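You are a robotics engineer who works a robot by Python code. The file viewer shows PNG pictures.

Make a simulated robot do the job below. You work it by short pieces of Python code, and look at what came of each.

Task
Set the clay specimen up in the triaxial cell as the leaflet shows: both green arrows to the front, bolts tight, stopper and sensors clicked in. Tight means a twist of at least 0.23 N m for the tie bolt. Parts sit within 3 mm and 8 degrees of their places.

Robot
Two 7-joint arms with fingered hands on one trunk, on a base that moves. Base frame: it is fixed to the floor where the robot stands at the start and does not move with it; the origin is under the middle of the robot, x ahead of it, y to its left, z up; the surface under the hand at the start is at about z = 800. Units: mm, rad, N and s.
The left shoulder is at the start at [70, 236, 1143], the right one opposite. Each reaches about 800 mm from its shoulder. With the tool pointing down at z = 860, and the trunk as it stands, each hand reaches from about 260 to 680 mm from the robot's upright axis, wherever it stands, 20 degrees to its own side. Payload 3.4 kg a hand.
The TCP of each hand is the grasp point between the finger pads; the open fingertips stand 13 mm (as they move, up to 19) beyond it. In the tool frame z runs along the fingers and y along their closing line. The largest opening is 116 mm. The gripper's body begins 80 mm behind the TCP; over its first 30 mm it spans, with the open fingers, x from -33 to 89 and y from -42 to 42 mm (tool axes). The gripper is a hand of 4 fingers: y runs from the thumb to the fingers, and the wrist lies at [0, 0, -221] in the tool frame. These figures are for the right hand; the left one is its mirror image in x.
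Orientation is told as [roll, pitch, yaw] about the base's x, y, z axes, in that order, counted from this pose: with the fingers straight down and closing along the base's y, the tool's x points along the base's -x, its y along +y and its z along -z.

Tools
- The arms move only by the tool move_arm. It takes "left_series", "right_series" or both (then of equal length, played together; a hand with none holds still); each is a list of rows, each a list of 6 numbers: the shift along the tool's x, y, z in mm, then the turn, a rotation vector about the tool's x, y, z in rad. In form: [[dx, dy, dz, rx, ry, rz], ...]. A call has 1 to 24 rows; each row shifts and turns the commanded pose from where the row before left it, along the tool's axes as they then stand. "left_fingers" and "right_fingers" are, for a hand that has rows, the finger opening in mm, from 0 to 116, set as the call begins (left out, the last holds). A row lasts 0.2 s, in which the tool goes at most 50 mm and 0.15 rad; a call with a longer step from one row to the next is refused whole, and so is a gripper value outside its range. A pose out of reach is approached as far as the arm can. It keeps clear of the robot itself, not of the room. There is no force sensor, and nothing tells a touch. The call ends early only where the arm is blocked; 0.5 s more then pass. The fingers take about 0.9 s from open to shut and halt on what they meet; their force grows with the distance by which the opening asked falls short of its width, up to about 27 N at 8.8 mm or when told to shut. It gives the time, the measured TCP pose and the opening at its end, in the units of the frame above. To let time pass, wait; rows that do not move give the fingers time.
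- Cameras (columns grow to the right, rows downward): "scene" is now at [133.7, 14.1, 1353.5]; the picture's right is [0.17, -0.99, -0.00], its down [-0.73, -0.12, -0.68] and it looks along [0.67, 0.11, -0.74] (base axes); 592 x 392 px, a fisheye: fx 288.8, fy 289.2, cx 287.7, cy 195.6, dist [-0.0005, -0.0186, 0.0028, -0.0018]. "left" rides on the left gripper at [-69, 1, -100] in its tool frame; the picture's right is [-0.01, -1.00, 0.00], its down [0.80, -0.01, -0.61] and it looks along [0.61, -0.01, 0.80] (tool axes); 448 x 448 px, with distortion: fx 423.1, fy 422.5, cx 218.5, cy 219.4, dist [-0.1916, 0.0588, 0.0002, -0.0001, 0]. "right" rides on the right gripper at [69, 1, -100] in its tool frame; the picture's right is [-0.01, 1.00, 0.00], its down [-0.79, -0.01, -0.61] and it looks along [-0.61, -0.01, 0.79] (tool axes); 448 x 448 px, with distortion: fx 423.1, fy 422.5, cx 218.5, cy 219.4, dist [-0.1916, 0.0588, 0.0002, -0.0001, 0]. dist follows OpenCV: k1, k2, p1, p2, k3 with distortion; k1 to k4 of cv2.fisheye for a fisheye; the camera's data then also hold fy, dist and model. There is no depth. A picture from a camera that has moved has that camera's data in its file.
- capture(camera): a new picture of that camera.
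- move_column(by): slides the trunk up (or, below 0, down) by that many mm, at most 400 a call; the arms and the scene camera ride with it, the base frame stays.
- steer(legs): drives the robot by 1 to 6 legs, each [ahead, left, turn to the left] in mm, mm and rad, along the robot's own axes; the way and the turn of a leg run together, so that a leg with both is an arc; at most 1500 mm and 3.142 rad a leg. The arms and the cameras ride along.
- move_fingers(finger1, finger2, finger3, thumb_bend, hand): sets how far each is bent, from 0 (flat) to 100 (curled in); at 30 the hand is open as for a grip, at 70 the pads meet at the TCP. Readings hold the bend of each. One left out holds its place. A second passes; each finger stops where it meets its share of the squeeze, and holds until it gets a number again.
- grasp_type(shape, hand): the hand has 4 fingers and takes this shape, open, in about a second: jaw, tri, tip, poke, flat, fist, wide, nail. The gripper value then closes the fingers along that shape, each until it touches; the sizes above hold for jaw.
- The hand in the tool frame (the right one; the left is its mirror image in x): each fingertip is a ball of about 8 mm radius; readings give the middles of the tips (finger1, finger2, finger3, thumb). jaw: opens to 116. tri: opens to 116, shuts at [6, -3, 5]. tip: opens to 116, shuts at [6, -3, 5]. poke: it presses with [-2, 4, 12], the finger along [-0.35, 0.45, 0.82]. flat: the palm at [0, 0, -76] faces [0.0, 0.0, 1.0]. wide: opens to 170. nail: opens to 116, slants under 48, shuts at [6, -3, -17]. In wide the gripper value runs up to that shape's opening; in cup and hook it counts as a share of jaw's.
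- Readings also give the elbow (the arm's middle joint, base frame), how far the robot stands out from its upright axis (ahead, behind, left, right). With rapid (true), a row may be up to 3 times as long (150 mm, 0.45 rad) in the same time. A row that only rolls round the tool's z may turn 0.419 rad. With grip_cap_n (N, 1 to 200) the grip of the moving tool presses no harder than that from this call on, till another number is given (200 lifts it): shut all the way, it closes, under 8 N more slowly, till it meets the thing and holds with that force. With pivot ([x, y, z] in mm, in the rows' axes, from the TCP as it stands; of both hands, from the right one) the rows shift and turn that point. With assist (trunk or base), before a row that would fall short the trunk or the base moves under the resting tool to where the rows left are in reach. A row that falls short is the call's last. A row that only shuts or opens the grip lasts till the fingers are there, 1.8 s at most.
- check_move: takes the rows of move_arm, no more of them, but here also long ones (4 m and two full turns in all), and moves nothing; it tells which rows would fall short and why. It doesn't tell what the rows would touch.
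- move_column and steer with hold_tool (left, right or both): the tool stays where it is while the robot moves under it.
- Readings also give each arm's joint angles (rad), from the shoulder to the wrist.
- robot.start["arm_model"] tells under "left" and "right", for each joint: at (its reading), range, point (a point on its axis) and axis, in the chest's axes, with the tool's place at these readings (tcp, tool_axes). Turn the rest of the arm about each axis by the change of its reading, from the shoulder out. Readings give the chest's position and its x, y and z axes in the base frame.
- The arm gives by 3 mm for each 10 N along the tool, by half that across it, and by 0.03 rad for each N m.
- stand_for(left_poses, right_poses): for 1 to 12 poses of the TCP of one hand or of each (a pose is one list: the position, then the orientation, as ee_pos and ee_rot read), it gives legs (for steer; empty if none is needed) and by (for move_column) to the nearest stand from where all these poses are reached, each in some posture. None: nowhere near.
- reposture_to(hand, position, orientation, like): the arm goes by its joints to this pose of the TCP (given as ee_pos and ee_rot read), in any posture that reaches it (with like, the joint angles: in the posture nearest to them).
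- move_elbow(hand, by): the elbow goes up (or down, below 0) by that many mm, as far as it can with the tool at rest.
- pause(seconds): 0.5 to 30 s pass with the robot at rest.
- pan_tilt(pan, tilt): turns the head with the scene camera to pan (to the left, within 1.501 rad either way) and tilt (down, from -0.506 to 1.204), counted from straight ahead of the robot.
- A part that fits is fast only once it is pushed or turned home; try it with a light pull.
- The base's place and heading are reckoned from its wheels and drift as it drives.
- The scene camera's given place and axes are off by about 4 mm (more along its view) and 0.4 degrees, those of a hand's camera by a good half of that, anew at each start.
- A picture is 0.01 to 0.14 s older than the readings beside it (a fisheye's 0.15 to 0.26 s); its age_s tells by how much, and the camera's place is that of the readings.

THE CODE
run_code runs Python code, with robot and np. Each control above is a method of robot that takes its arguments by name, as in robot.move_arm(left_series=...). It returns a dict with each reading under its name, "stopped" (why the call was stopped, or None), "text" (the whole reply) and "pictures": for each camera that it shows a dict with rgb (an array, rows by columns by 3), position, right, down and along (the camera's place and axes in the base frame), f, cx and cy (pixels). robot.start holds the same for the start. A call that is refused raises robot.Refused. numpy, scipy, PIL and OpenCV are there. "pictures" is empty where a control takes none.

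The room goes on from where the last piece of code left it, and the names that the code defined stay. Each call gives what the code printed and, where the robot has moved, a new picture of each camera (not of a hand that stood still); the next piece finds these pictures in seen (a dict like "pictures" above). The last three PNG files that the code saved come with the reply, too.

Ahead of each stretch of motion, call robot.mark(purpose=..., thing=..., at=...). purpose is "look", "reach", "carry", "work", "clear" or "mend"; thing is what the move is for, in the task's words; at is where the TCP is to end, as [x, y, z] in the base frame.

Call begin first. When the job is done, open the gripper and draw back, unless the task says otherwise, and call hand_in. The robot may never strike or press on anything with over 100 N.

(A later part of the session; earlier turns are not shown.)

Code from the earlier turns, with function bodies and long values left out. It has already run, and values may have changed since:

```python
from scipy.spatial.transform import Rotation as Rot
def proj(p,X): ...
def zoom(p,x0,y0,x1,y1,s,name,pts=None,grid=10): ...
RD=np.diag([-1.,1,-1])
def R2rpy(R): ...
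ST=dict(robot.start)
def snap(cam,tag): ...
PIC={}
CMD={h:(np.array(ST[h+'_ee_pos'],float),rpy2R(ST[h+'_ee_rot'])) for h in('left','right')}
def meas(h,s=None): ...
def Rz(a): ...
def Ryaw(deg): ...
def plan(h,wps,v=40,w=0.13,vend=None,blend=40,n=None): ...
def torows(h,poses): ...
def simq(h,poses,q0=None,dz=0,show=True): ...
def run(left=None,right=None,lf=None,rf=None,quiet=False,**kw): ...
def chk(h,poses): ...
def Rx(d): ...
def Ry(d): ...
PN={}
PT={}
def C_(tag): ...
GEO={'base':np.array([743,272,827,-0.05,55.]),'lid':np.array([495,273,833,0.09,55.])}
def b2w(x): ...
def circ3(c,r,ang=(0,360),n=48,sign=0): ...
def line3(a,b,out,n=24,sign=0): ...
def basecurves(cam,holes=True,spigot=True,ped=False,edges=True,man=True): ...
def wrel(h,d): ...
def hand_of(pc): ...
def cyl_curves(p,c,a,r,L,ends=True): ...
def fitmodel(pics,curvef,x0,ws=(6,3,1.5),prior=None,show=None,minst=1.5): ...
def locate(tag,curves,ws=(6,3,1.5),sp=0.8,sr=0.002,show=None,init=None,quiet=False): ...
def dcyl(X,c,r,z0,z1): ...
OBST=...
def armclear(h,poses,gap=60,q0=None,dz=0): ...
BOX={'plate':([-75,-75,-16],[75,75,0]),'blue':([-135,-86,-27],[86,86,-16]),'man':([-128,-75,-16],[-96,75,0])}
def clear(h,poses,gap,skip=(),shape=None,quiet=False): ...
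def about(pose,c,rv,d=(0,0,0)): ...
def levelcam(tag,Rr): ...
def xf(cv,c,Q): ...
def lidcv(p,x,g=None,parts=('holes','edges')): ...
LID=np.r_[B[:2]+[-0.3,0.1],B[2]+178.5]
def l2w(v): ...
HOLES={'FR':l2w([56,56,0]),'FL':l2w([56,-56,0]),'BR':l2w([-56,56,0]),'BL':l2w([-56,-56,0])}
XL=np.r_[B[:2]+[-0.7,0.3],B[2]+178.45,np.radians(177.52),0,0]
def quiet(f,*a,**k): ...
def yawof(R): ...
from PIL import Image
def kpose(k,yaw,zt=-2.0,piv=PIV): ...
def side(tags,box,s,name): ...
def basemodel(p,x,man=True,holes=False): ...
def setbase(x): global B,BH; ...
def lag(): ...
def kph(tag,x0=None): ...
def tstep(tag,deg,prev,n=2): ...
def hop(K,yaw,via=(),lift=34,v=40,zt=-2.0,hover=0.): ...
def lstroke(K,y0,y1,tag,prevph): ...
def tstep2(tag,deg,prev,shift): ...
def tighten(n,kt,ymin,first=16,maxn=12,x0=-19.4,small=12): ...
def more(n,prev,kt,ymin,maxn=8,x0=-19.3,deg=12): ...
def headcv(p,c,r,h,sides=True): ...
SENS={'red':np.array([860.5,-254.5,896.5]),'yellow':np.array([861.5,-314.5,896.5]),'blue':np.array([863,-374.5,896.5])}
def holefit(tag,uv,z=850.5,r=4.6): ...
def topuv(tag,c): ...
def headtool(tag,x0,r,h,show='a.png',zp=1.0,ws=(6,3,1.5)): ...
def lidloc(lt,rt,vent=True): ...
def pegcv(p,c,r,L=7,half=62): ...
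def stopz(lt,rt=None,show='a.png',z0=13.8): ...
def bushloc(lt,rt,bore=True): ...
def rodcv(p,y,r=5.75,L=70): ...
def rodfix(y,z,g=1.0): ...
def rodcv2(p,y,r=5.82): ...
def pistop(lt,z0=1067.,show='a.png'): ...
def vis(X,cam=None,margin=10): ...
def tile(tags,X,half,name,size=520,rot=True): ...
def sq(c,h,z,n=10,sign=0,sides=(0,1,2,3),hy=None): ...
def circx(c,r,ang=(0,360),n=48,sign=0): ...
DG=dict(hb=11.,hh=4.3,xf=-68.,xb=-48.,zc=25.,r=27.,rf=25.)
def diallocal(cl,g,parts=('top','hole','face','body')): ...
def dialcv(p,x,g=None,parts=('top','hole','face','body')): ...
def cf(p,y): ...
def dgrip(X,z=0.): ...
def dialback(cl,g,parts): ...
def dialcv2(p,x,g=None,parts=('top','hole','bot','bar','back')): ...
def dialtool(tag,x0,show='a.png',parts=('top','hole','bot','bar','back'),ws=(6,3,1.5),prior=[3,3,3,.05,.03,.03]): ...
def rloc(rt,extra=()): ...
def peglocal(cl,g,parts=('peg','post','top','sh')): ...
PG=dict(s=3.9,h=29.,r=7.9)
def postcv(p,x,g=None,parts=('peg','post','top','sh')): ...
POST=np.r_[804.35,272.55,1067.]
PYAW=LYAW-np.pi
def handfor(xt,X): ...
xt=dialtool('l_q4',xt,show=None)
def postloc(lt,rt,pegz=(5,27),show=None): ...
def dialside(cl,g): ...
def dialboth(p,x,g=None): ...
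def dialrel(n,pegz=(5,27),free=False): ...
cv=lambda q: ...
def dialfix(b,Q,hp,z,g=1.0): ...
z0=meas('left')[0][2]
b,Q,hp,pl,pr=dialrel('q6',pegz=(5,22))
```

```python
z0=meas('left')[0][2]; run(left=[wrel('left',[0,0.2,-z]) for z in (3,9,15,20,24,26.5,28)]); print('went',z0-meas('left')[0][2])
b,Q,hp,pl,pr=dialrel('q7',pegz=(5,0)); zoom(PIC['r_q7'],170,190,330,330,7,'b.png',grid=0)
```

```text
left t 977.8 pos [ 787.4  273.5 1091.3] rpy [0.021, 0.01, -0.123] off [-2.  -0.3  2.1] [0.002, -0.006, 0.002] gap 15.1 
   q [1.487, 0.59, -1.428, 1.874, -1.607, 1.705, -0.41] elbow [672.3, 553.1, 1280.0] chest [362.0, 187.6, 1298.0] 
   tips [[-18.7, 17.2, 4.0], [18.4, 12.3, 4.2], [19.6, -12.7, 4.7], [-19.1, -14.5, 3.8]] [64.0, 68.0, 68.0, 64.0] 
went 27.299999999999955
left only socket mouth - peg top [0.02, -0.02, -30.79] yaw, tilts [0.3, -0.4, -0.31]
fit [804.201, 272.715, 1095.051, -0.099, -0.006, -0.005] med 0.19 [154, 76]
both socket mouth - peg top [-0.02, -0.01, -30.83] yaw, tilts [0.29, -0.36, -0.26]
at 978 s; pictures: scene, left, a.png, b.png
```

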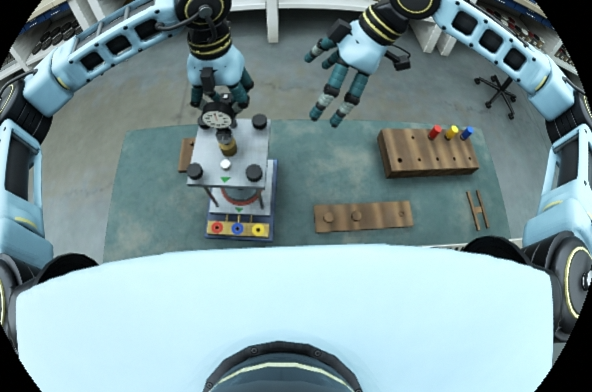

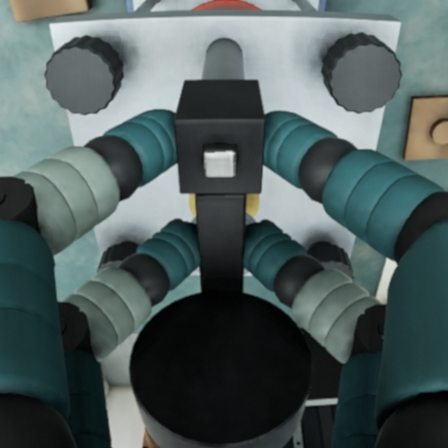

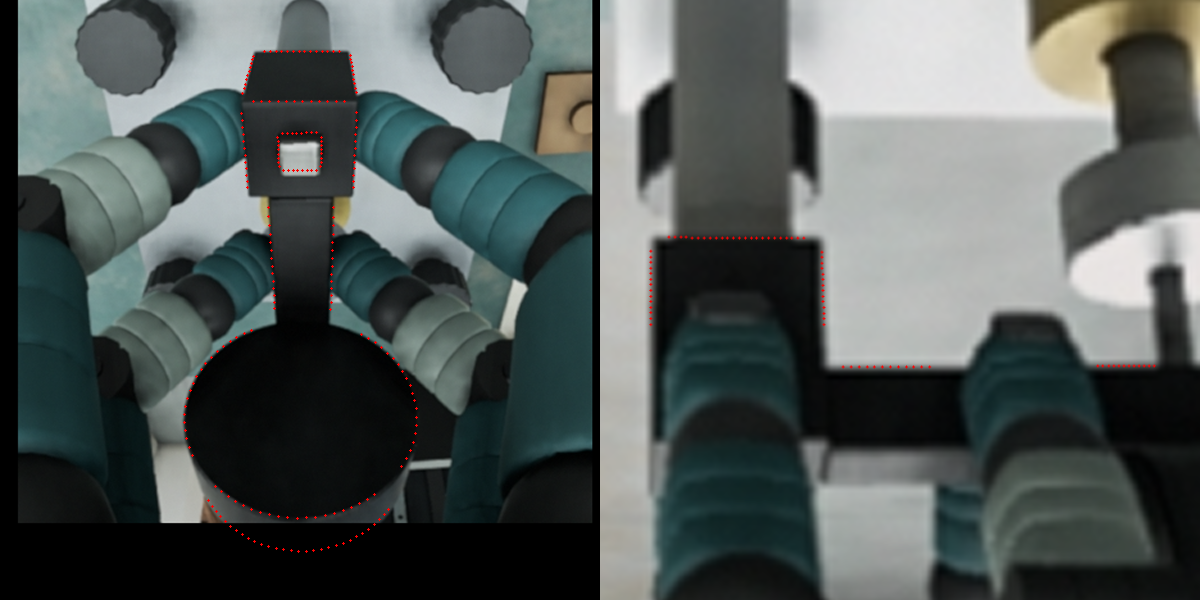

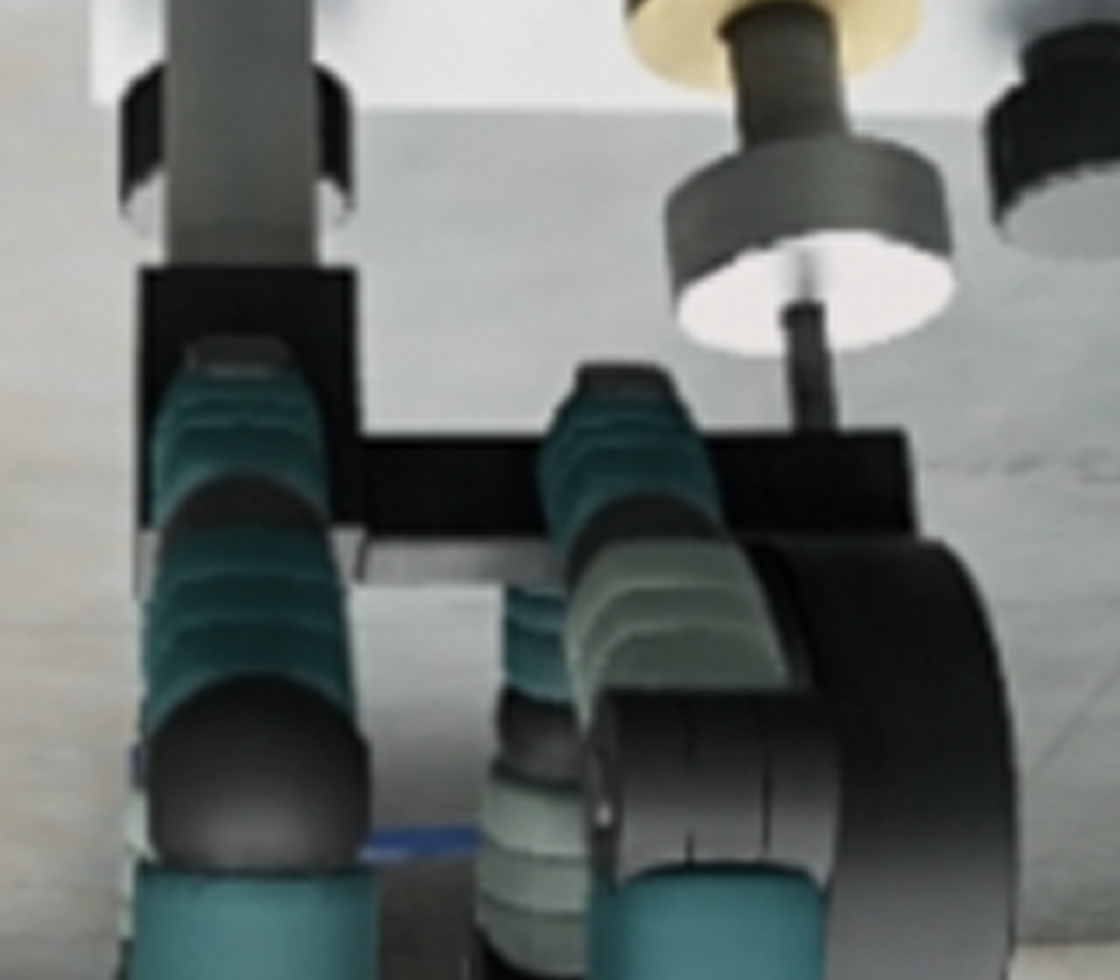

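```python
OBST['dial']=(l2w([0,0,0])[:2],27,1080,1146); OBST['block']=(POST[:2],16,1067,1100)
BOX['dialb']=([-9,-26,266],[10,26,320]); OBST.pop('dial')
LOB3=(np.array([664,533,953.]),Rx(-27.6)@Ryaw(86))
p0,R0_=CMD['left']; pL=[CMD['left']]+plan('left',[(p0+[8,0,36],R0_),(p0+[8,70,74],Rx(-2)@Ryaw(2)),(np.array([735,480,1100.]),Rx(-17)@Ryaw(50)),LOB3],v=36,w=0.13,blend=18)
SY=SENS['yellow']; hv=kpose(SY,-3,zt=22)
pR=[CMD['right']]+plan('right',[(np.array([815,-140,1060.]),Rx(11)@Ryaw(38)),(hv[0]+[0,8,40],Ryaw(0)),hv],v=36,w=0.13,blend=25)
print(len(pL),len(pR)); clear('left',pL,60); clear('left',pL[3:],60); clear('right',pR,40); armclear('left',pL); armclear('right',pR); chk('left',pL); chk('right',pR+[kpose(SY,-3,zt=-7)])
clear('right',[kpose(SY,-3,zt=-7)],34)
ZS=826.74+46
for k,n in (('yellow','mY'),('blue','mB'),('red','mR')):
    t=kpose(np.r_[PT[n][:2],ZS],-5.7,zt=-7); print(k,t[0].round()); clear('right',[t,(t[0]+[0,0,40],t[1])],34); armclear('right',[t]); 
r=robot.stand_for(right_poses=[[float(v) for v in np.r_[a[0],R2rpy(a[1])]] for a in [kpose(np.r_[PT[n][:2],ZS],-5.7,zt=-7) for n in ('mY','mB','mR')]+[kpose(SENS[k],-3,zt=-7) for k in SENS]]); print(r['text'])
```

```text
18 16
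clearance {'post': (21, 0), 'bush': (49, 0), 'kBR': (46, 0), 'kBL': (47, 0), 'piston': (25, 0), 'block': (13, 0), 'dialb': (11, 0)}
clearance {'post': (40, 0), 'block': (38, 0), 'dialb': (12, 0)}
clearance {'s_red': (18, 15), 's_yellow': (15, 15), 's_blue': (18, 15)}
left leaflet clearance (249, 'hand', 0) max ik err 0.0 end q [1.07, 1.76, -1.64, 2.05, -1.19, 0.95, -0.04] elbow [ 411.  697. 1308.]
right leaflet clearance (122, 'upper arm', 15) max ik err 0.0 end q [1.3, 1.13, -1.71, 1.14, 1.63, -1.17, -1.52] elbow [ 562. -285. 1256.]
check: every row is in reach
left fingertips at the last pose, as now bent (base frame): [[647.0, 550.0, 941.0], [649.0, 516.0, 959.0], [673.0, 514.0, 960.0], [679.0, 548.0, 942.0]]
check: every row is in reach
right fingertips at the last pose, as now bent (base frame): [[827.0, -246.0, 884.0], [865.0, -249.0, 884.0], [859.0, -379.0, 884.0], [822.0, -378.0, 884.0]]
clearance {'rack': (45, 0), 'rack2': (24, 0), 's_red': (4, 0), 's_yellow': (6, 0), 's_blue': (4, 0)}
yellow [611. 242. 866.]
clearance {'tube': (40, 0), 'kFR': (8, 1), 'plate': (42, 0), 'blue': (41, 0), 'man': (25, 0), 'lid': (4, 1)}
right leaflet clearance (52, 'forearm', 0) max ik err 0.0 end q [1.04, 0.1, -1.85, 1.8, 0.98, -1.41, 0.34] elbow [ 660.  -51. 1153.]
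blue [616. 292. 866.]
clearance {'tube': (27, 0), 'kFL': (32, 1), 'kFR': (31, 1), 'stopper': (32, 1), 'plate': (42, 0), 'blue': (41, 0), 'man': (25, 0), 'lid': (4, 1)}
right leaflet clearance (64, 'forearm', 0) max ik err 0.0 end q [1.04, -0.08, -1.84, 1.6, 1.03, -1.39, 0.32] elbow [ 657.   -2. 1155.]
red [621. 342. 866.]
clearance {'tube': (40, 0), 'kFL': (9, 1), 'plate': (42, 0), 'blue': (41, 0), 'man': (25, 0), 'lid': (4, 1)}
right leaflet clearance (70, 'upper arm', 0) max ik err 0.0 end q [1.04, -0.26, -1.84, 1.36, 1.08, -1.37, 0.26] elbow [ 645.   47. 1161.]
legs: []
by: -200.0
at 978 s; pictures: scene
```

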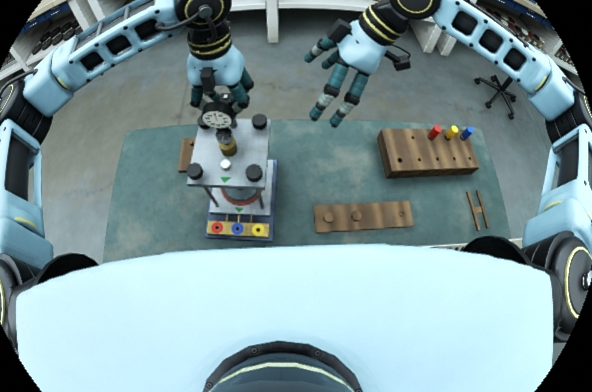

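```python
def spose(top,yaw,depth=9.,tilt=9.):
    R=Rz(np.radians(yaw))@Ry(-tilt)@RD; return (np.array(top,float)-[0,0,depth]-R@[-19.3,-0.3,4.5],R)
print(spose(SY,0)[1][:,2])
for k,n,yw in (('yellow','mY',-6),('blue','mB',-20),('red','mR',-20)):
    t=spose(np.r_[PT[n][:2],ZS],yw); print(k,t[0].round()); clear('right',[(t[0]+[0,0,z],t[1]) for z in (0,15,30,45)],24); armclear('right',[t])
hv=spose(SY+[0,0,32],-3)
pR=[CMD['right']]+plan('right',[(np.array([815,-140,1060.]),Rx(11)@Ryaw(38)),(hv[0]+[0,8,40],Rz(0.05)@hv[1]),hv],v=36,w=0.13,blend=25)
clear('right',pR,30); clear('right',[spose(SY,-3)],30); armclear('right',pR); chk('right',pR+[spose(SY,-3)])
keep=CMD['right']; rows=torows('right',[spose(np.r_[PT['mY'][:2]+[0,-60],ZS+60],-6)]+[spose(np.r_[PT[n][:2],ZS+z],yw) for n,yw in (('mY',-6),('mB',-20),('mR',-20)) for z in (40,-10)])
print(robot.check_move(right_series=rows)['text'][:600]); print({k:v for k,v in ST.items() if 'stands' in k or 'out' in k})
```

```text
[ 0.2  0.  -1. ]
yellow [611. 242. 865.]
clearance {'table': (49, 0), 'kFR': (24, 3), 'plate': (44, 0), 'blue': (40, 0), 'man': (28, 0), 'lid': (21, 2)}
right leaflet clearance (25, 'forearm', 0) max ik err 0.0 end q [0.95, 0.09, -1.85, 1.85, 0.74, -1.53, 0.42] elbow [ 646.  -47. 1132.]
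blue [617. 297. 865.]
clearance {'tube': (44, 0), 'table': (49, 0), 'kFL': (38, 3), 'kFR': (48, 3), 'stopper': (48, 3), 'plate': (40, 0), 'blue': (39, 0), 'man': (26, 0), 'lid': (21, 2)}
right leaflet clearance (39, 'forearm', 0) max ik err 0.0 end q [0.92, -0.13, -1.81, 1.59, 0.79, -1.56, 0.61] elbow [ 636.   12. 1131.]
red [622. 347. 865.]
clearance {'table': (49, 0), 'kFL': (25, 3), 'plate': (40, 0), 'blue': (39, 0), 'man': (26, 0), 'lid': (21, 2)}
right leaflet clearance (46, 'forearm', 0) max ik err 0.0 end q [0.92, -0.32, -1.81, 1.34, 0.84, -1.52, 0.56] elbow [ 624.   61. 1141.]
clearance {'s_red': (25, 15), 's_yellow': (16, 15), 's_blue': (26, 15)}
clearance {'rack': (44, 0), 'rack2': (21, 0), 's_red': (6, 0), 's_yellow': (4, 0), 's_blue': (8, 0)}
right leaflet clearance (122, 'forearm', 15) max ik err 0.0 end q [1.3, 1.26, -1.72, 1.34, 1.56, -0.99, -1.44] elbow [ 529. -302. 1264.]
check: every row is in reach
right fingertips at the last pose, as now bent (base frame): [[828.0, -246.0, 881.0], [865.0, -249.0, 887.0], [859.0, -379.0, 886.0], [823.0, -378.0, 880.0]]
right hand would fall short: row 7 (row 7: the arm would meet the robot's body; short by 16.0 mm and 0.0 rad; the last pose is in reach with the trunk moved by -50.0 mm; with assist the robot looks for a place from which the rows are in reach)
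right fingertips at the last pose, as now bent (base frame): [[626.0, 414.0, 847.0], [661.0, 400.0, 853.0], [617.0, 278.0, 853.0], [582.0, 289.0, 847.0]]
{"left joints allow a turn about the tool's z of": [2.443, -3.491], 'stands out': [525.0, 263.0, 426.0, 499.0]}
at 978 s; pictures: scene
```

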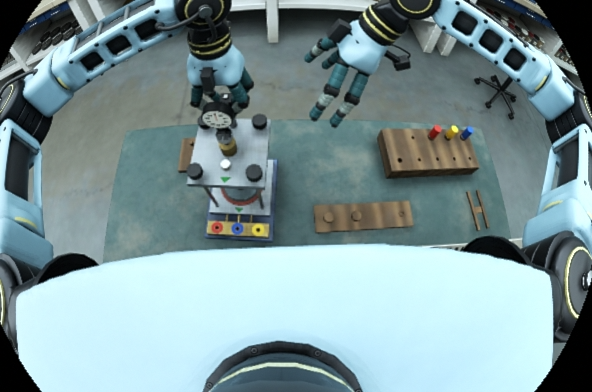

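```python
def trial(k,n,yw,tilt):
    a=spose(SENS[k],-3,tilt=tilt); t=spose(np.r_[PT[n][:2],ZS],yw,tilt=tilt)
    P_=[(np.array([815,-140,1060.]),Rx(11)@Ryaw(38)),a,(a[0]+[0,0,70],a[1]),(np.array([700,60,950.]),t[1]),(np.r_[t[0][0]-8,160,935],t[1]),(t[0]+[0,0,62],t[1]),(t[0]+[0,0,20],t[1]),t,(t[0]-[0,0,9],t[1])]
    r=robot.check_move(right_series=torows('right',P_))['text'].split('\n')[0][:170]; c=clear('right',P_[5:],24,quiet=True)
    print(k,yw,tilt,r,'| lid',c['lid'][0],'FL',c['kFL'][0],'FR',c['kFR'][0]); keep=CMD['right']; ps=plan('right',P_,v=40,blend=5); armclear('right',ps)
for yw,tl in ((-6,6),(8,6),(8,9),(15,7)): trial('red','mR',yw,tl)
trial('yellow','mY',-6,6); trial('blue','mB',-6,6); trial('blue','mB',-18,6)
```

```text
red -6 6 every row is in reach | lid 15 FL 20 FR 68
right leaflet clearance (23, 'hand', 24) max ik err 0.0 end q [0.99, -0.28, -1.86, 1.37, 0.93, -1.41, 0.34] elbow [ 636.   51. 1150.]
red 8 6 every row is in reach | lid 16 FL 20 FR 62
right leaflet clearance (7, 'hand', 25) max ik err 0.0 end q [0.99, -0.24, -1.86, 1.43, 0.92, -1.39, 0.11] elbow [ 640.   41. 1150.]
red 8 9 every row is in reach | lid 21 FL 25 FR 63
right leaflet clearance (5, 'hand', 25) max ik err 0.0 end q [0.97, -0.24, -1.87, 1.45, 0.84, -1.41, 0.14] elbow [ 636.   40. 1144.]
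red 15 7 every row is in reach | lid 18 FL 22 FR 60
right leaflet clearance (1, 'hand', 25) max ik err 0.0 end q [0.99, -0.22, -1.87, 1.46, 0.89, -1.38, 0.0] elbow [ 641.   35. 1148.]
yellow -6 6 every row is in reach | lid 15 FL 68 FR 19
right leaflet clearance (20, 'hand', 27) max ik err 0.0 end q [1.02, 0.07, -1.9, 1.81, 0.85, -1.44, 0.43] elbow [ 657.  -44. 1148.]
blue -6 6 every row is in reach | lid 15 FL 41 FR 41
right leaflet clearance (23, 'hand', 29) max ik err 0.0 end q [1.01, -0.1, -1.88, 1.61, 0.9, -1.43, 0.4] elbow [ 651.    4. 1148.]
blue -18 6 every row is in reach | lid 16 FL 35 FR 44
right leaflet clearance (11, 'hand', 31) max ik err 0.0 end q [1.01, -0.13, -1.87, 1.57, 0.92, -1.44, 0.59] elbow [ 649.   12. 1149.]
at 978 s; pictures: scene
```

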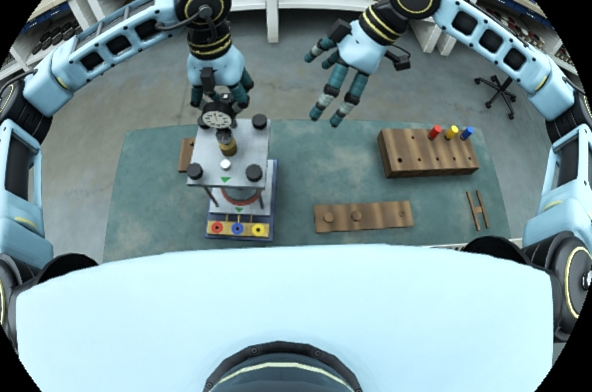

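```python
TILT=6.
def spath(start,n,via,yw=-6,zt=24,ztr=None):
    t=spose(np.r_[PT[n][:2],ZS+14+zt],yw,tilt=TILT); R=t[1]; z=ztr or t[0][2]+12
    W=[(start[0]+[-25,25,45],start[1]),(np.array([via[0]+45,0,z+25]),R),(np.array([via[0],via[1],z]),R),(np.array([via[2],via[3],z]),R),(np.r_[t[0][0]-5,t[0][1]-12,z],R),t]
    keep=CMD['right']; CMD['right']=start; ps=plan('right',W,v=44,blend=14); CMD['right']=keep; return ps
st=spose(SY+[0,0,30],-3,tilt=TILT); q0=simq('right',pR,show=False)[-1][0]; res=[]
import io,contextlib
for a in (670,690):
  for b_ in (120,135):
    for c_ in (600,612):
      for d_ in (160,175):
        ps=spath(st,'mB',(a,b_,c_,d_),ztr=940); fine=[(ps[i][0]*(1-s)+ps[i+1][0]*s,ps[i][1]) for i in range(len(ps)-1) for s in (0,.33,.66)]
        c=clear('right',fine[12:],16,quiet=True); cc=min(c[k][0] for k in ('lid','kFR','kFL','tube')); lc=quiet(armclear,'right',fine,16,q0=q0); res.append((min(cc,lc),cc,lc,a,b_,c_,d_))
print(sorted(res)[::-1][:8])
```

```text
[(17, 17, 35, 670, 135, 600, 160), (17, 17, 34, 690, 120, 600, 160), (16, 16, 36, 690, 135, 600, 160), (16, 16, 35, 670, 120, 600, 175), (16, 16, 33, 670, 120, 612, 160), (16, 16, 32, 670, 120, 600, 160), (15, 15, 40, 690, 120, 612, 160), (14, 14, 40, 670, 135, 612, 160)]
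at 978 s; pictures: none, as the robot has not moved
```

```python
VIA=(682,125,603,162)
hv=spose(SY+[0,0,32],-3,tilt=TILT)
pR=[CMD['right']]+plan('right',[(np.array([815,-140,1060.]),Rx(11)@Ryaw(38)),(hv[0]+[0,8,40],Rz(0.05)@hv[1]),hv],v=36,w=0.13,blend=25,n=17)
robot.mark(purpose='reach',thing='sensor',at=[float(v) for v in spose(SY,-3,tilt=TILT)[0]])
run(left=pL,right=pR,lf=60,rf=32)
snap('left','l_s0'); snap('right','r_s0'); snap('scene','s_s0')
Image.fromarray(np.hstack([PIC['l_s0']['rgb'],PIC['r_s0']['rgb']])).resize((1792,896),Image.LANCZOS).save('a.png')
```

```text
left t 983.5 pos [662.7 533.9 954.7] rpy [-0.037, 0.475, 1.487] off [-1.3  0.9  1.7] [0.005, -0.001, -0.005] gap 59.8 
   q [1.108, 1.78, -1.66, 2.068, -1.204, 0.958, -0.037] elbow [406.1, 698.2, 1306.1] chest [361.2, 187.4, 1296.5] 
   tips [[-19.5, 36.6, 4.9], [18.6, 37.4, 5.0], [18.9, -38.1, 4.5], [-18.7, -37.9, 4.8]] [50.0, 50.0, 49.0, 49.0] 
right t 983.5 pos [ 842.8 -314.5  920.1] rpy [-0.003, -0.107, -0.048] off [ 0.9 -1.3 -1.9] [-0.003, -0.002, 0.004] gap 32.2 
   q [1.286, 1.232, -1.693, 1.292, 1.571, -1.061, -1.463] elbow [534.0, -298.5, 1258.3] chest [361.2, 187.4, 1296.5] 
   tips [[18.9, 24.0, 4.6], [-18.7, 24.4, 4.6], [-19.1, -24.1, 6.2], [18.5, -23.8, 3.4]] [59.0, 59.0, 59.0, 58.0]
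at 983 s; pictures: scene, right, left, a.png
```

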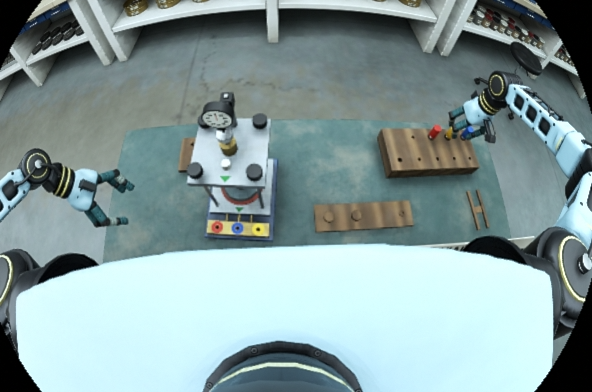

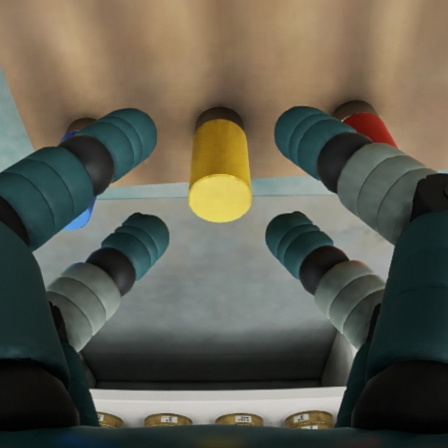

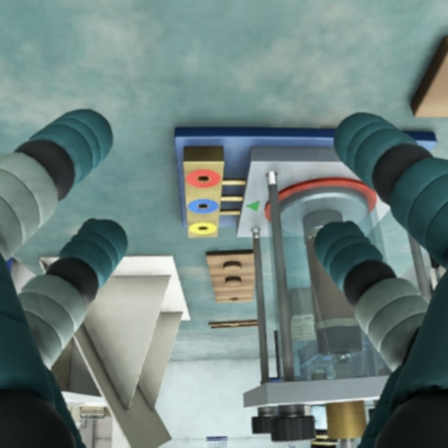

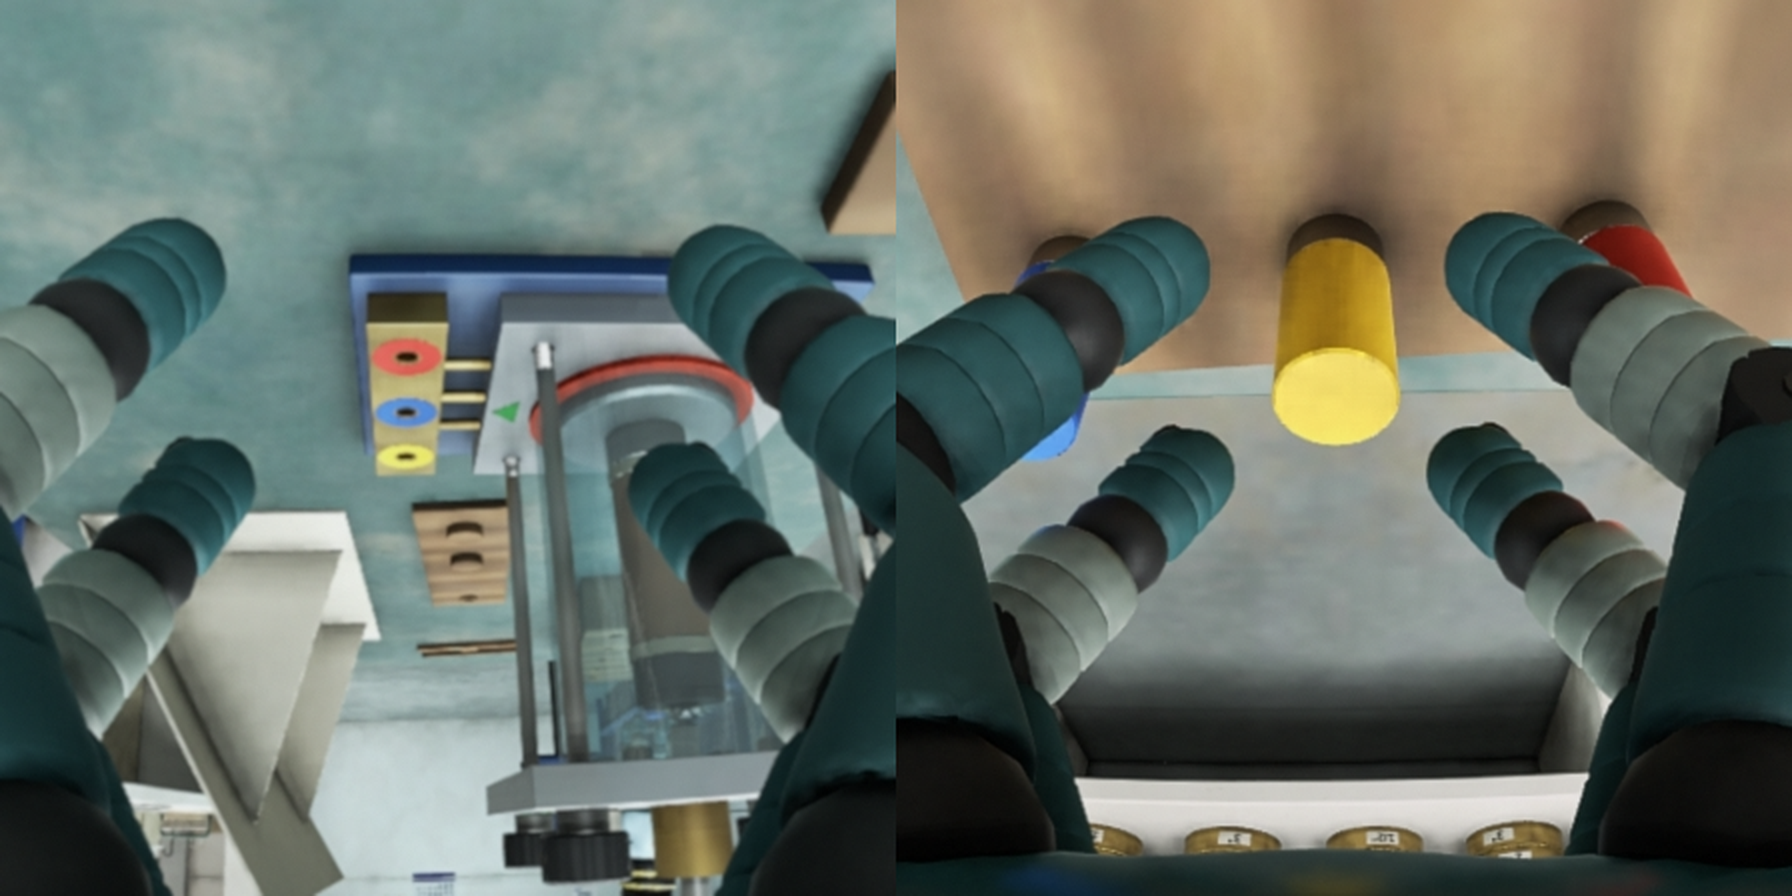

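```python
SG=dict(r=11.,hb=40.,rc=10.5,hc=46.)
def senscv(p,x,g=None,parts=('top','sides','joint','foot')):
    g=g or SG; Q=Rot.from_rotvec([-x[4],x[3],0]).as_matrix(); cl=Q.T@(p['position']-x[:3]); az=np.degrees(np.arctan2(cl[1],cl[0])); Z=lambda z:np.array([0,0,-z]); cv=[]
    if 'top' in parts: cv.append(circ3(Z(0.3),g['r']-0.15,(az+115,az+245),n=30))
    if 'sides' in parts: cv+=cyl_curves({'position':cl},Z(g['hb']*0.7),[0,0,1],g['r'],g['hb']*0.5,ends=False)
    if 'sides2' in parts: cv+=cyl_curves({'position':cl},Z(g['hb']*0.25),[0,0,1],g['r'],g['hb']*0.4,ends=False)
    if 'joint' in parts: cv.append(circ3(Z(g['hb']),g['r'],(az-65,az+65),n=24))
    if 'foot' in parts: cv.append(circ3(Z(g['hc']),g['rc'],(az-65,az+65),n=24))
    return xf(cv,x[:3],Q)
q=C_('r_s0'); ALLP=('top','sides','sides2','joint','foot')
y=fitmodel([q],lambda p,y:senscv(p,np.r_[y[:3],0,0],dict(r=y[3],hb=y[4],rc=y[5],hc=y[2]-850.5),ALLP),np.r_[SY,11,39,10.5],ws=(8,5,3,1.5),prior=[5,5,3,2,4,2],show='a.png')
zoom(PIC['l_s0'],295,300,385,400,10,'b.png',grid=0)
```

```text
fit [860.833, -315.451, 899.829, 11.413, 37.883, 11.033] med 0.09 [158]
at 983 s; pictures: a.png, b.png
```

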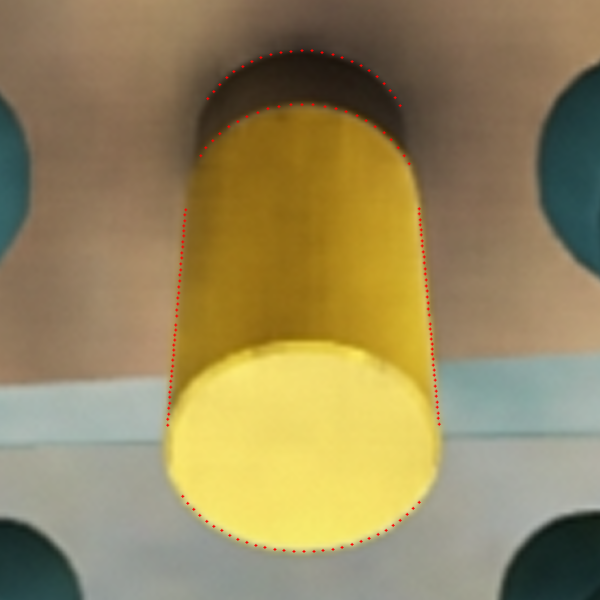

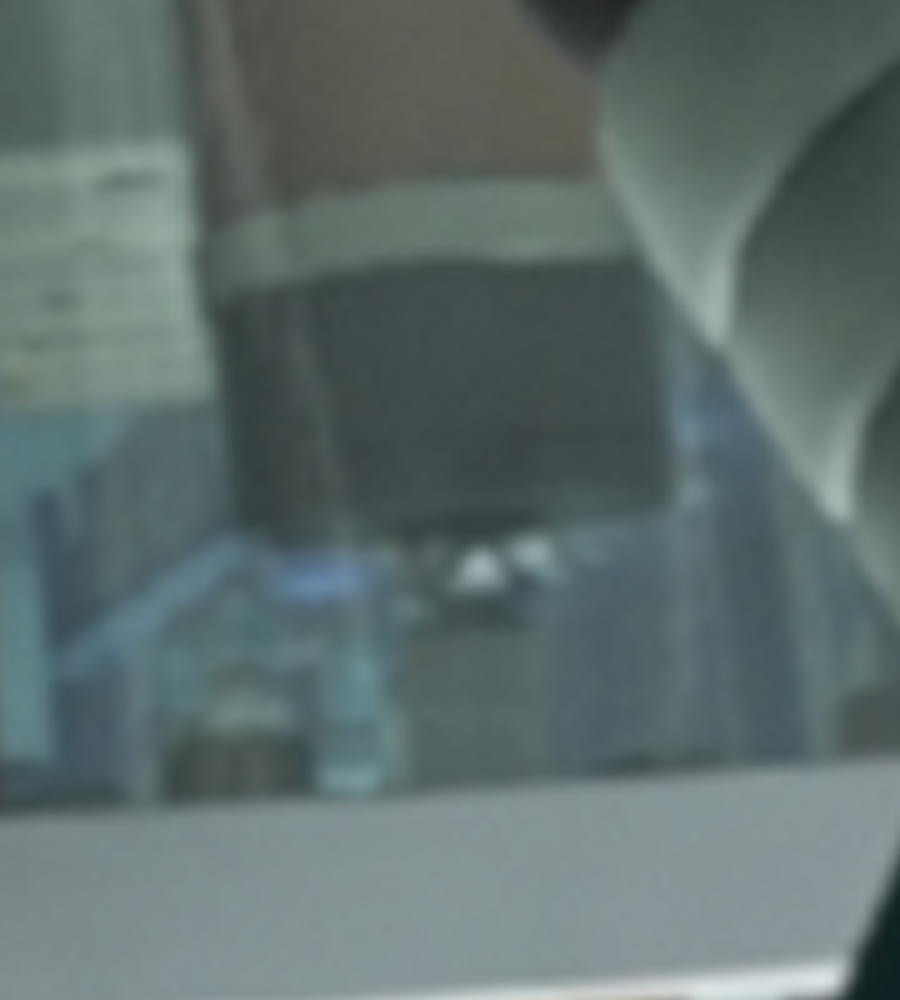

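```python
SG.update(r=y[3],hb=y[4],rc=y[5],hc=y[2]-850.5); ZS=826.74+SG['hc']
for k in SENS: OBST['s_'+k]=(OBST['s_'+k][0],11.5,850,900)
def senstool(tag,top0,lean0=(0,0),show='a.png',parts=ALLP,ws=(6,3,1.5),prior=[3,3,1.5,.02,.02]):
    """sensor's top in a level frame at the TCP, for the hand leaning by TILT"""
    w=levelcam(tag,Ry(-TILT)@RD); x=fitmodel([w],lambda p,y:senscv(p,y,parts=parts),np.r_[top0,lean0],ws=ws,prior=prior,show=show); return x
WANT=-spose([0,0,0],0,depth=8.5,tilt=TILT)[0]; print('want',WANT)
def downto(top,n):
    p,R=meas('right'); t=spose(top+(CMD['right'][0]-p),-3,depth=8.5,tilt=TILT); p0=CMD['right'][0]; d=t[0]-p0
    run(right=[(p0+d*[1,1,s],t[1]) for s in (0.3,0.7,1)],rf=30,quiet=True); snap('right','r_'+n); x=senstool('r_'+n,WANT); print('error',(x[:3]-WANT).round(2)); return x
x=downto(y[:3],'s1')
```

```text
want [19.7 -0.3  6. ]
fit [19.711, -0.32, 4.258, -0.004, -0.005] med 0.10 [157]
error [ 0.1 -0.  -1.8]
at 985 s; pictures: scene, right, a.png
```

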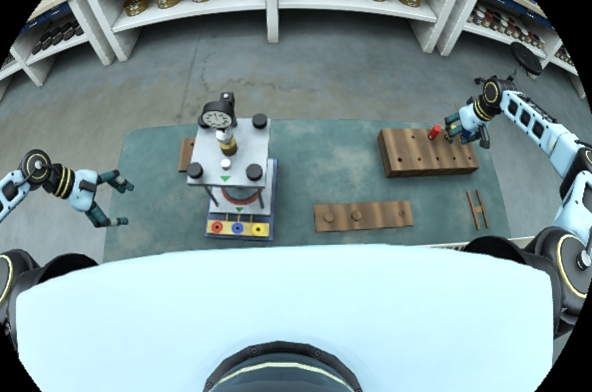

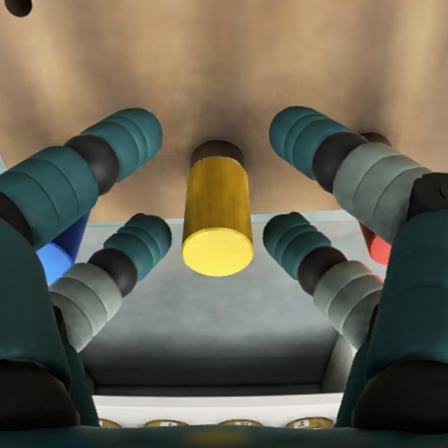

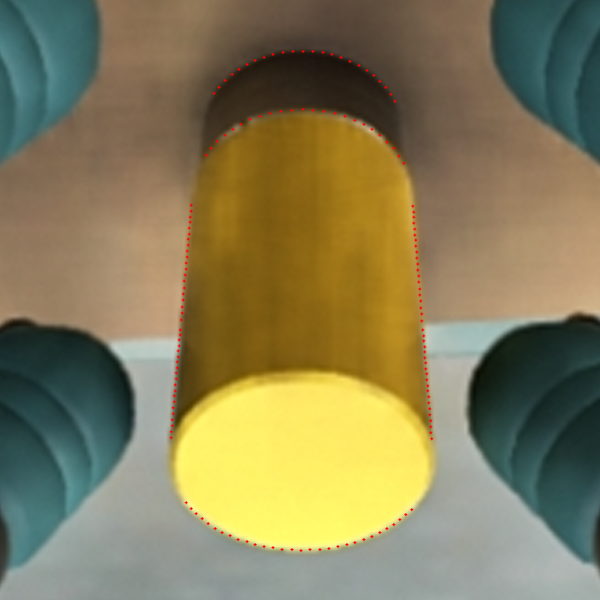

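```python
def pinch(x,n):
    R=Rz(np.radians(-3)); d=R@(x[:3]-WANT); d=np.where(abs(d)>0.4,d,0)
    if d.any(): run(right=[wrel('right',d)]*2,quiet=True)
    run(right=[CMD['right']],rf=13,grip_cap_n=12,quiet=True); snap('right','r_'+n); x=senstool('r_'+n,WANT,parts=('top','sides'),prior=[3,3,.5,.01,.01]); print('held',(x[:3]-WANT).round(2),ST['right_fingertips']); return x
def scarry(k,n,yw,ztr=None,zt=12):
    lift=[wrel('right',[0,0,z]) for z in (4,12,24,40)]; t=spose(np.r_[PT[n][:2],ZS+16+zt],yw,depth=8.5,tilt=TILT); R6=spose([0,0,0],-6,tilt=TILT)[1]; z=ztr or t[0][2]+14
    W=[(lift[-1][0]+[-14,14,42],lift[-1][1]),(np.array([VIA[0]+50,-20,z+30]),R6),(np.array([VIA[0],VIA[1],z]),R6),(np.array([VIA[2],VIA[3],z]),R6),(np.r_[t[0][0]-4,t[0][1]-(14 if ztr is None else 4),z],t[1]),t]
    keep=CMD['right']; CMD['right']=lift[-1]; ps=plan('right',W,v=42,blend=14); CMD['right']=keep; ps=lift+ps
    fine=[(ps[i][0]*(1-s)+ps[i+1][0]*s,ps[i][1]) for i in range(len(ps)-1) for s in (0,.33,.66)]+ps[-1:]
    c=clear('right',fine[9:],16,skip=('s_'+k,)); lc=armclear('right',fine,16); chk('right',ps)
    L=Ry(TILT); rod=np.array([[a[0]+Rz(np.radians(yawof(a[1])))@(WANT-[0,0,z]) for z in (0,25,50,66)] for a in fine[12:]]).reshape(-1,3)
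    cl={o:round(float(dcyl(rod,*OBST[o]).min()))-11 for o in OBST if o!='s_'+k}; print(len(ps),'sensor clearance',{o:v for o,v in cl.items() if v<40})
    return ps,min(v[0] for v in c.values()),lc,min(cl.values())
x=pinch(x,'s2'); ps,c1,c2,c3=scarry('yellow','mY',-6)
```

```text
fit [20.312, -0.382, 6.497, 0.006, -0.002] med 0.09 [70]
held [ 0.7 -0.1  0.5] [[18.4, 4.2, -0.3], [-18.7, 17.4, 3.9], [-19.4, -17.6, 4.2], [18.1, -8.9, 0.8]]
clearance {'kFR': (19, 50), 's_red': (36, 0), 's_blue': (37, 0), 'lid': (15, 51)}
right leaflet clearance (27, 'hand', 51) max ik err 0.0 end q [1.03, 0.1, -1.79, 1.91, 0.88, -1.56, 0.42] elbow [ 659.  -50. 1150.]
check: every row is in reach
right fingertips at the last pose, as now bent (base frame): [[592.0, 247.0, 896.0], [631.0, 256.0, 896.0], [628.0, 222.0, 896.0], [592.0, 234.0, 895.0]]
21 sensor clearance {'table': 27, 'rack': 29, 'rack2': 32, 's_red': 10}
at 987 s; pictures: scene, right, a.png
```

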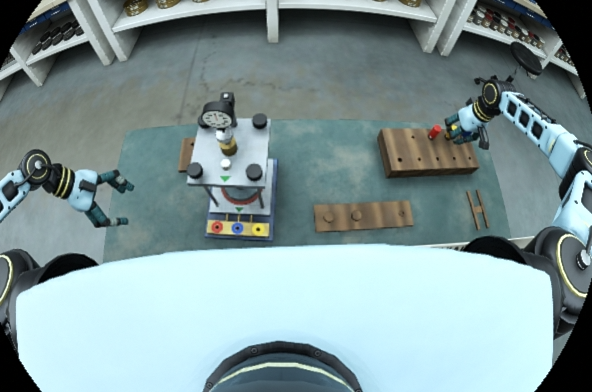

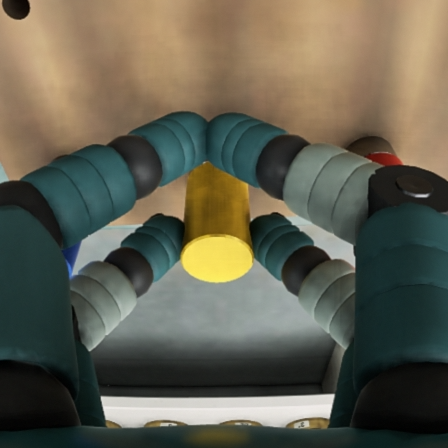

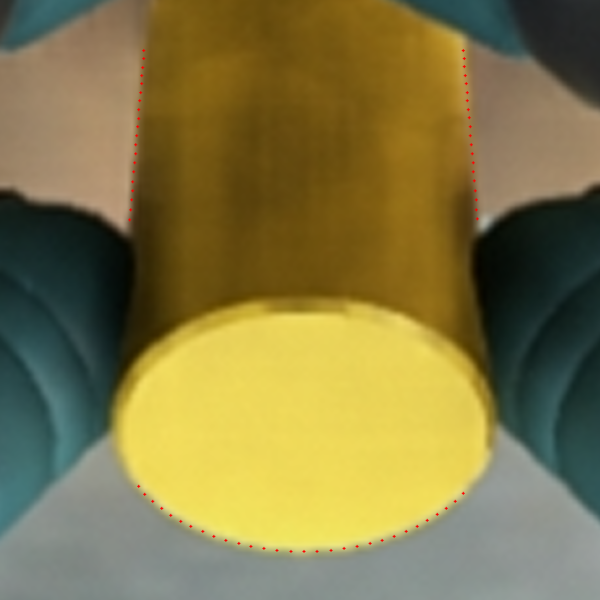

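```python
robot.mark(purpose='carry',thing='sensor',at=[float(v) for v in ps[-1][0]-[0,0,28]])
run(right=ps); snap('right','r_s3'); snap('left','l_s3'); zoom(PIC['l_s3'],165,190,245,330,7,'a.png',grid=0); zoom(PIC['r_s3'],150,40,290,300,4,'b.png',grid=0)
```

```text
right t 992.1 pos [610.  243.1 898.7] rpy [0.0, -0.107, -0.104] off [-0.9  0.8  0.7] [-0.0, -0.002, 0.001] gap 16.4 
   q [1.044, 0.106, -1.803, 1.934, 0.88, -1.559, 0.438] elbow [662.0, -50.8, 1152.7] chest [361.0, 190.5, 1296.4] 
   tips [[18.4, 4.2, -0.3], [-18.5, 15.7, 3.9], [-19.4, -17.6, 4.2], [18.1, -7.7, 1.5]] [73.0, 65.0, 64.0, 66.0]
at 992 s; pictures: scene, right, a.png, b.png
```

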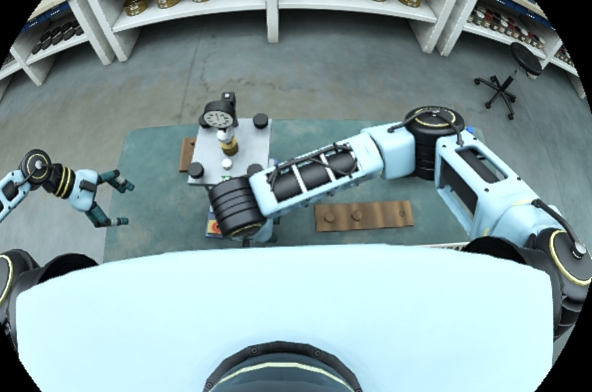

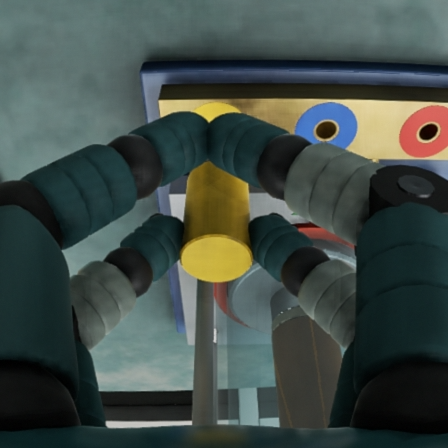

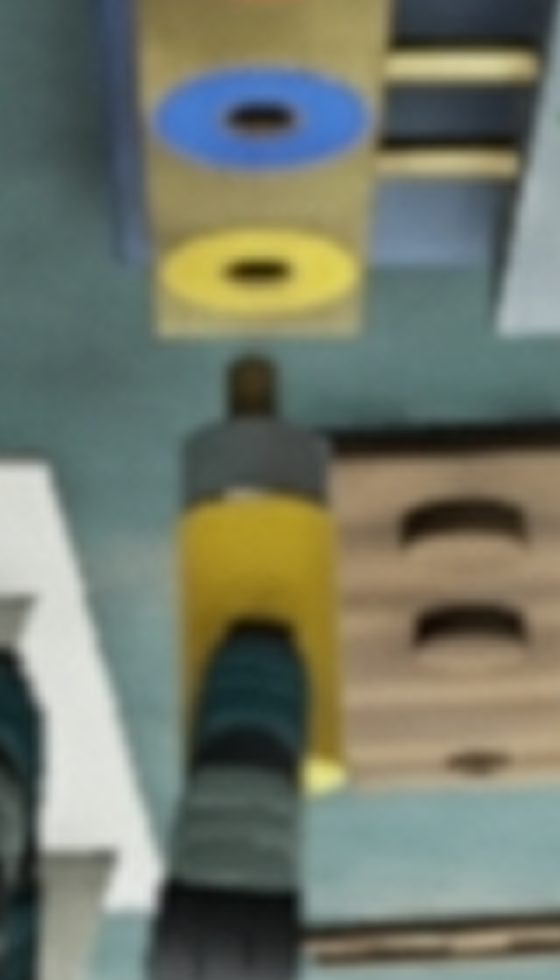

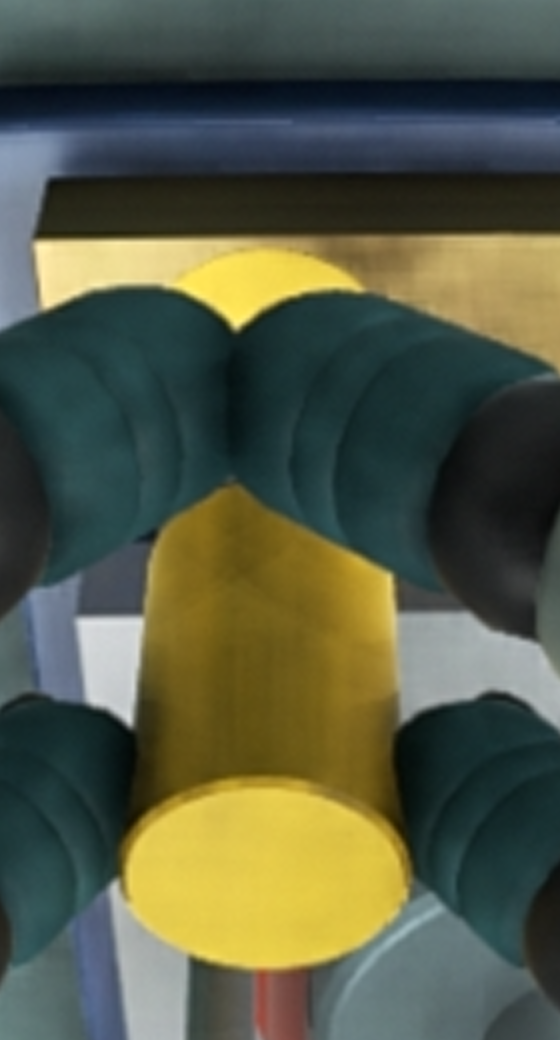

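```python
MG=dict(rr=14.6,rh=4.3,xf=-128.,xb=-96.,ye=75.)
def mancv(cam,g=None,skip=(),holes=True,right=False):
    g=g or MG; Z=Rz(GEO['base'][3]); cv=[]
    for n in ('mY','mB','mR'):
        if n in skip: continue
        cv.append(circ3(PT[n],g['rr'],n=40))
        if holes: cv.append(circ3(PT[n],g['rh'],n=20,sign=1))
    cv.append(line3(b2w([g['xf'],-72,0]),b2w([g['xf'],72,0]),Z@[-1,0,0],n=40)); cv.append(line3(b2w([g['xf']+2,-g['ye'],0]),b2w([g['xb']-2,-g['ye'],0]),Z@[0,-1,0],n=14))
    cv.append(line3(b2w([g['xf']+2,g['ye'],0]),b2w([g['xb']-2,g['ye'],0]),Z@[0,1,0],n=14))
    if not right: cv.append(line3(b2w([g['xb'],-72,0]),b2w([g['xb'],72,0]),Z@[1,0,0],n=30))
    return cv
def manloc(lt,rt,skip=(),rskip=(),show=False):
    cl=C_(lt)['position']; cr=C_(rt)['position']
    bc=basecurves(cl,spigot=False,holes=False,man=False); pl=quiet(locate,lt,mancv(cl,skip=skip)+[bc[1],bc[2]],ws=(5,3,1.5),sp=1.5,show='b.png' if show else None)
    pr=quiet(locate,rt,mancv(cr,skip=tuple(skip)+tuple(rskip),right=True),ws=(7,4,2,1.5),sp=2.0,show='c.png' if show else None)
    return pl,pr
pl,pr=manloc('l_s3','r_s3',rskip=('mY',))
ks=list(MG); y=fitmodel([pl,pr],lambda p,y:mancv(None,dict(zip(ks,y)),skip=('mY',) if p['cam']=='right' else (),right=p['cam']=='right'),[MG[k] for k in ks],ws=(3,1.5),prior=[1,1,1,1,1]); MG.update(dict(zip(ks,y)))
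pl,pr=manloc('l_s3','r_s3',rskip=('mY',),show=True); print(PN['l_s3'].round(3).tolist(),PN['r_s3'].round(3).tolist())
```

```text
fit [14.552, 4.475, -127.979, -96.233, 75.925] med 0.19 [270, 134]
[-0.048, -0.23, -0.46, -0.0, -0.001, -0.0] [-0.396, 1.836, -0.623, 0.0, 0.0, 0.0]
at 992 s; pictures: b.png, c.png
```

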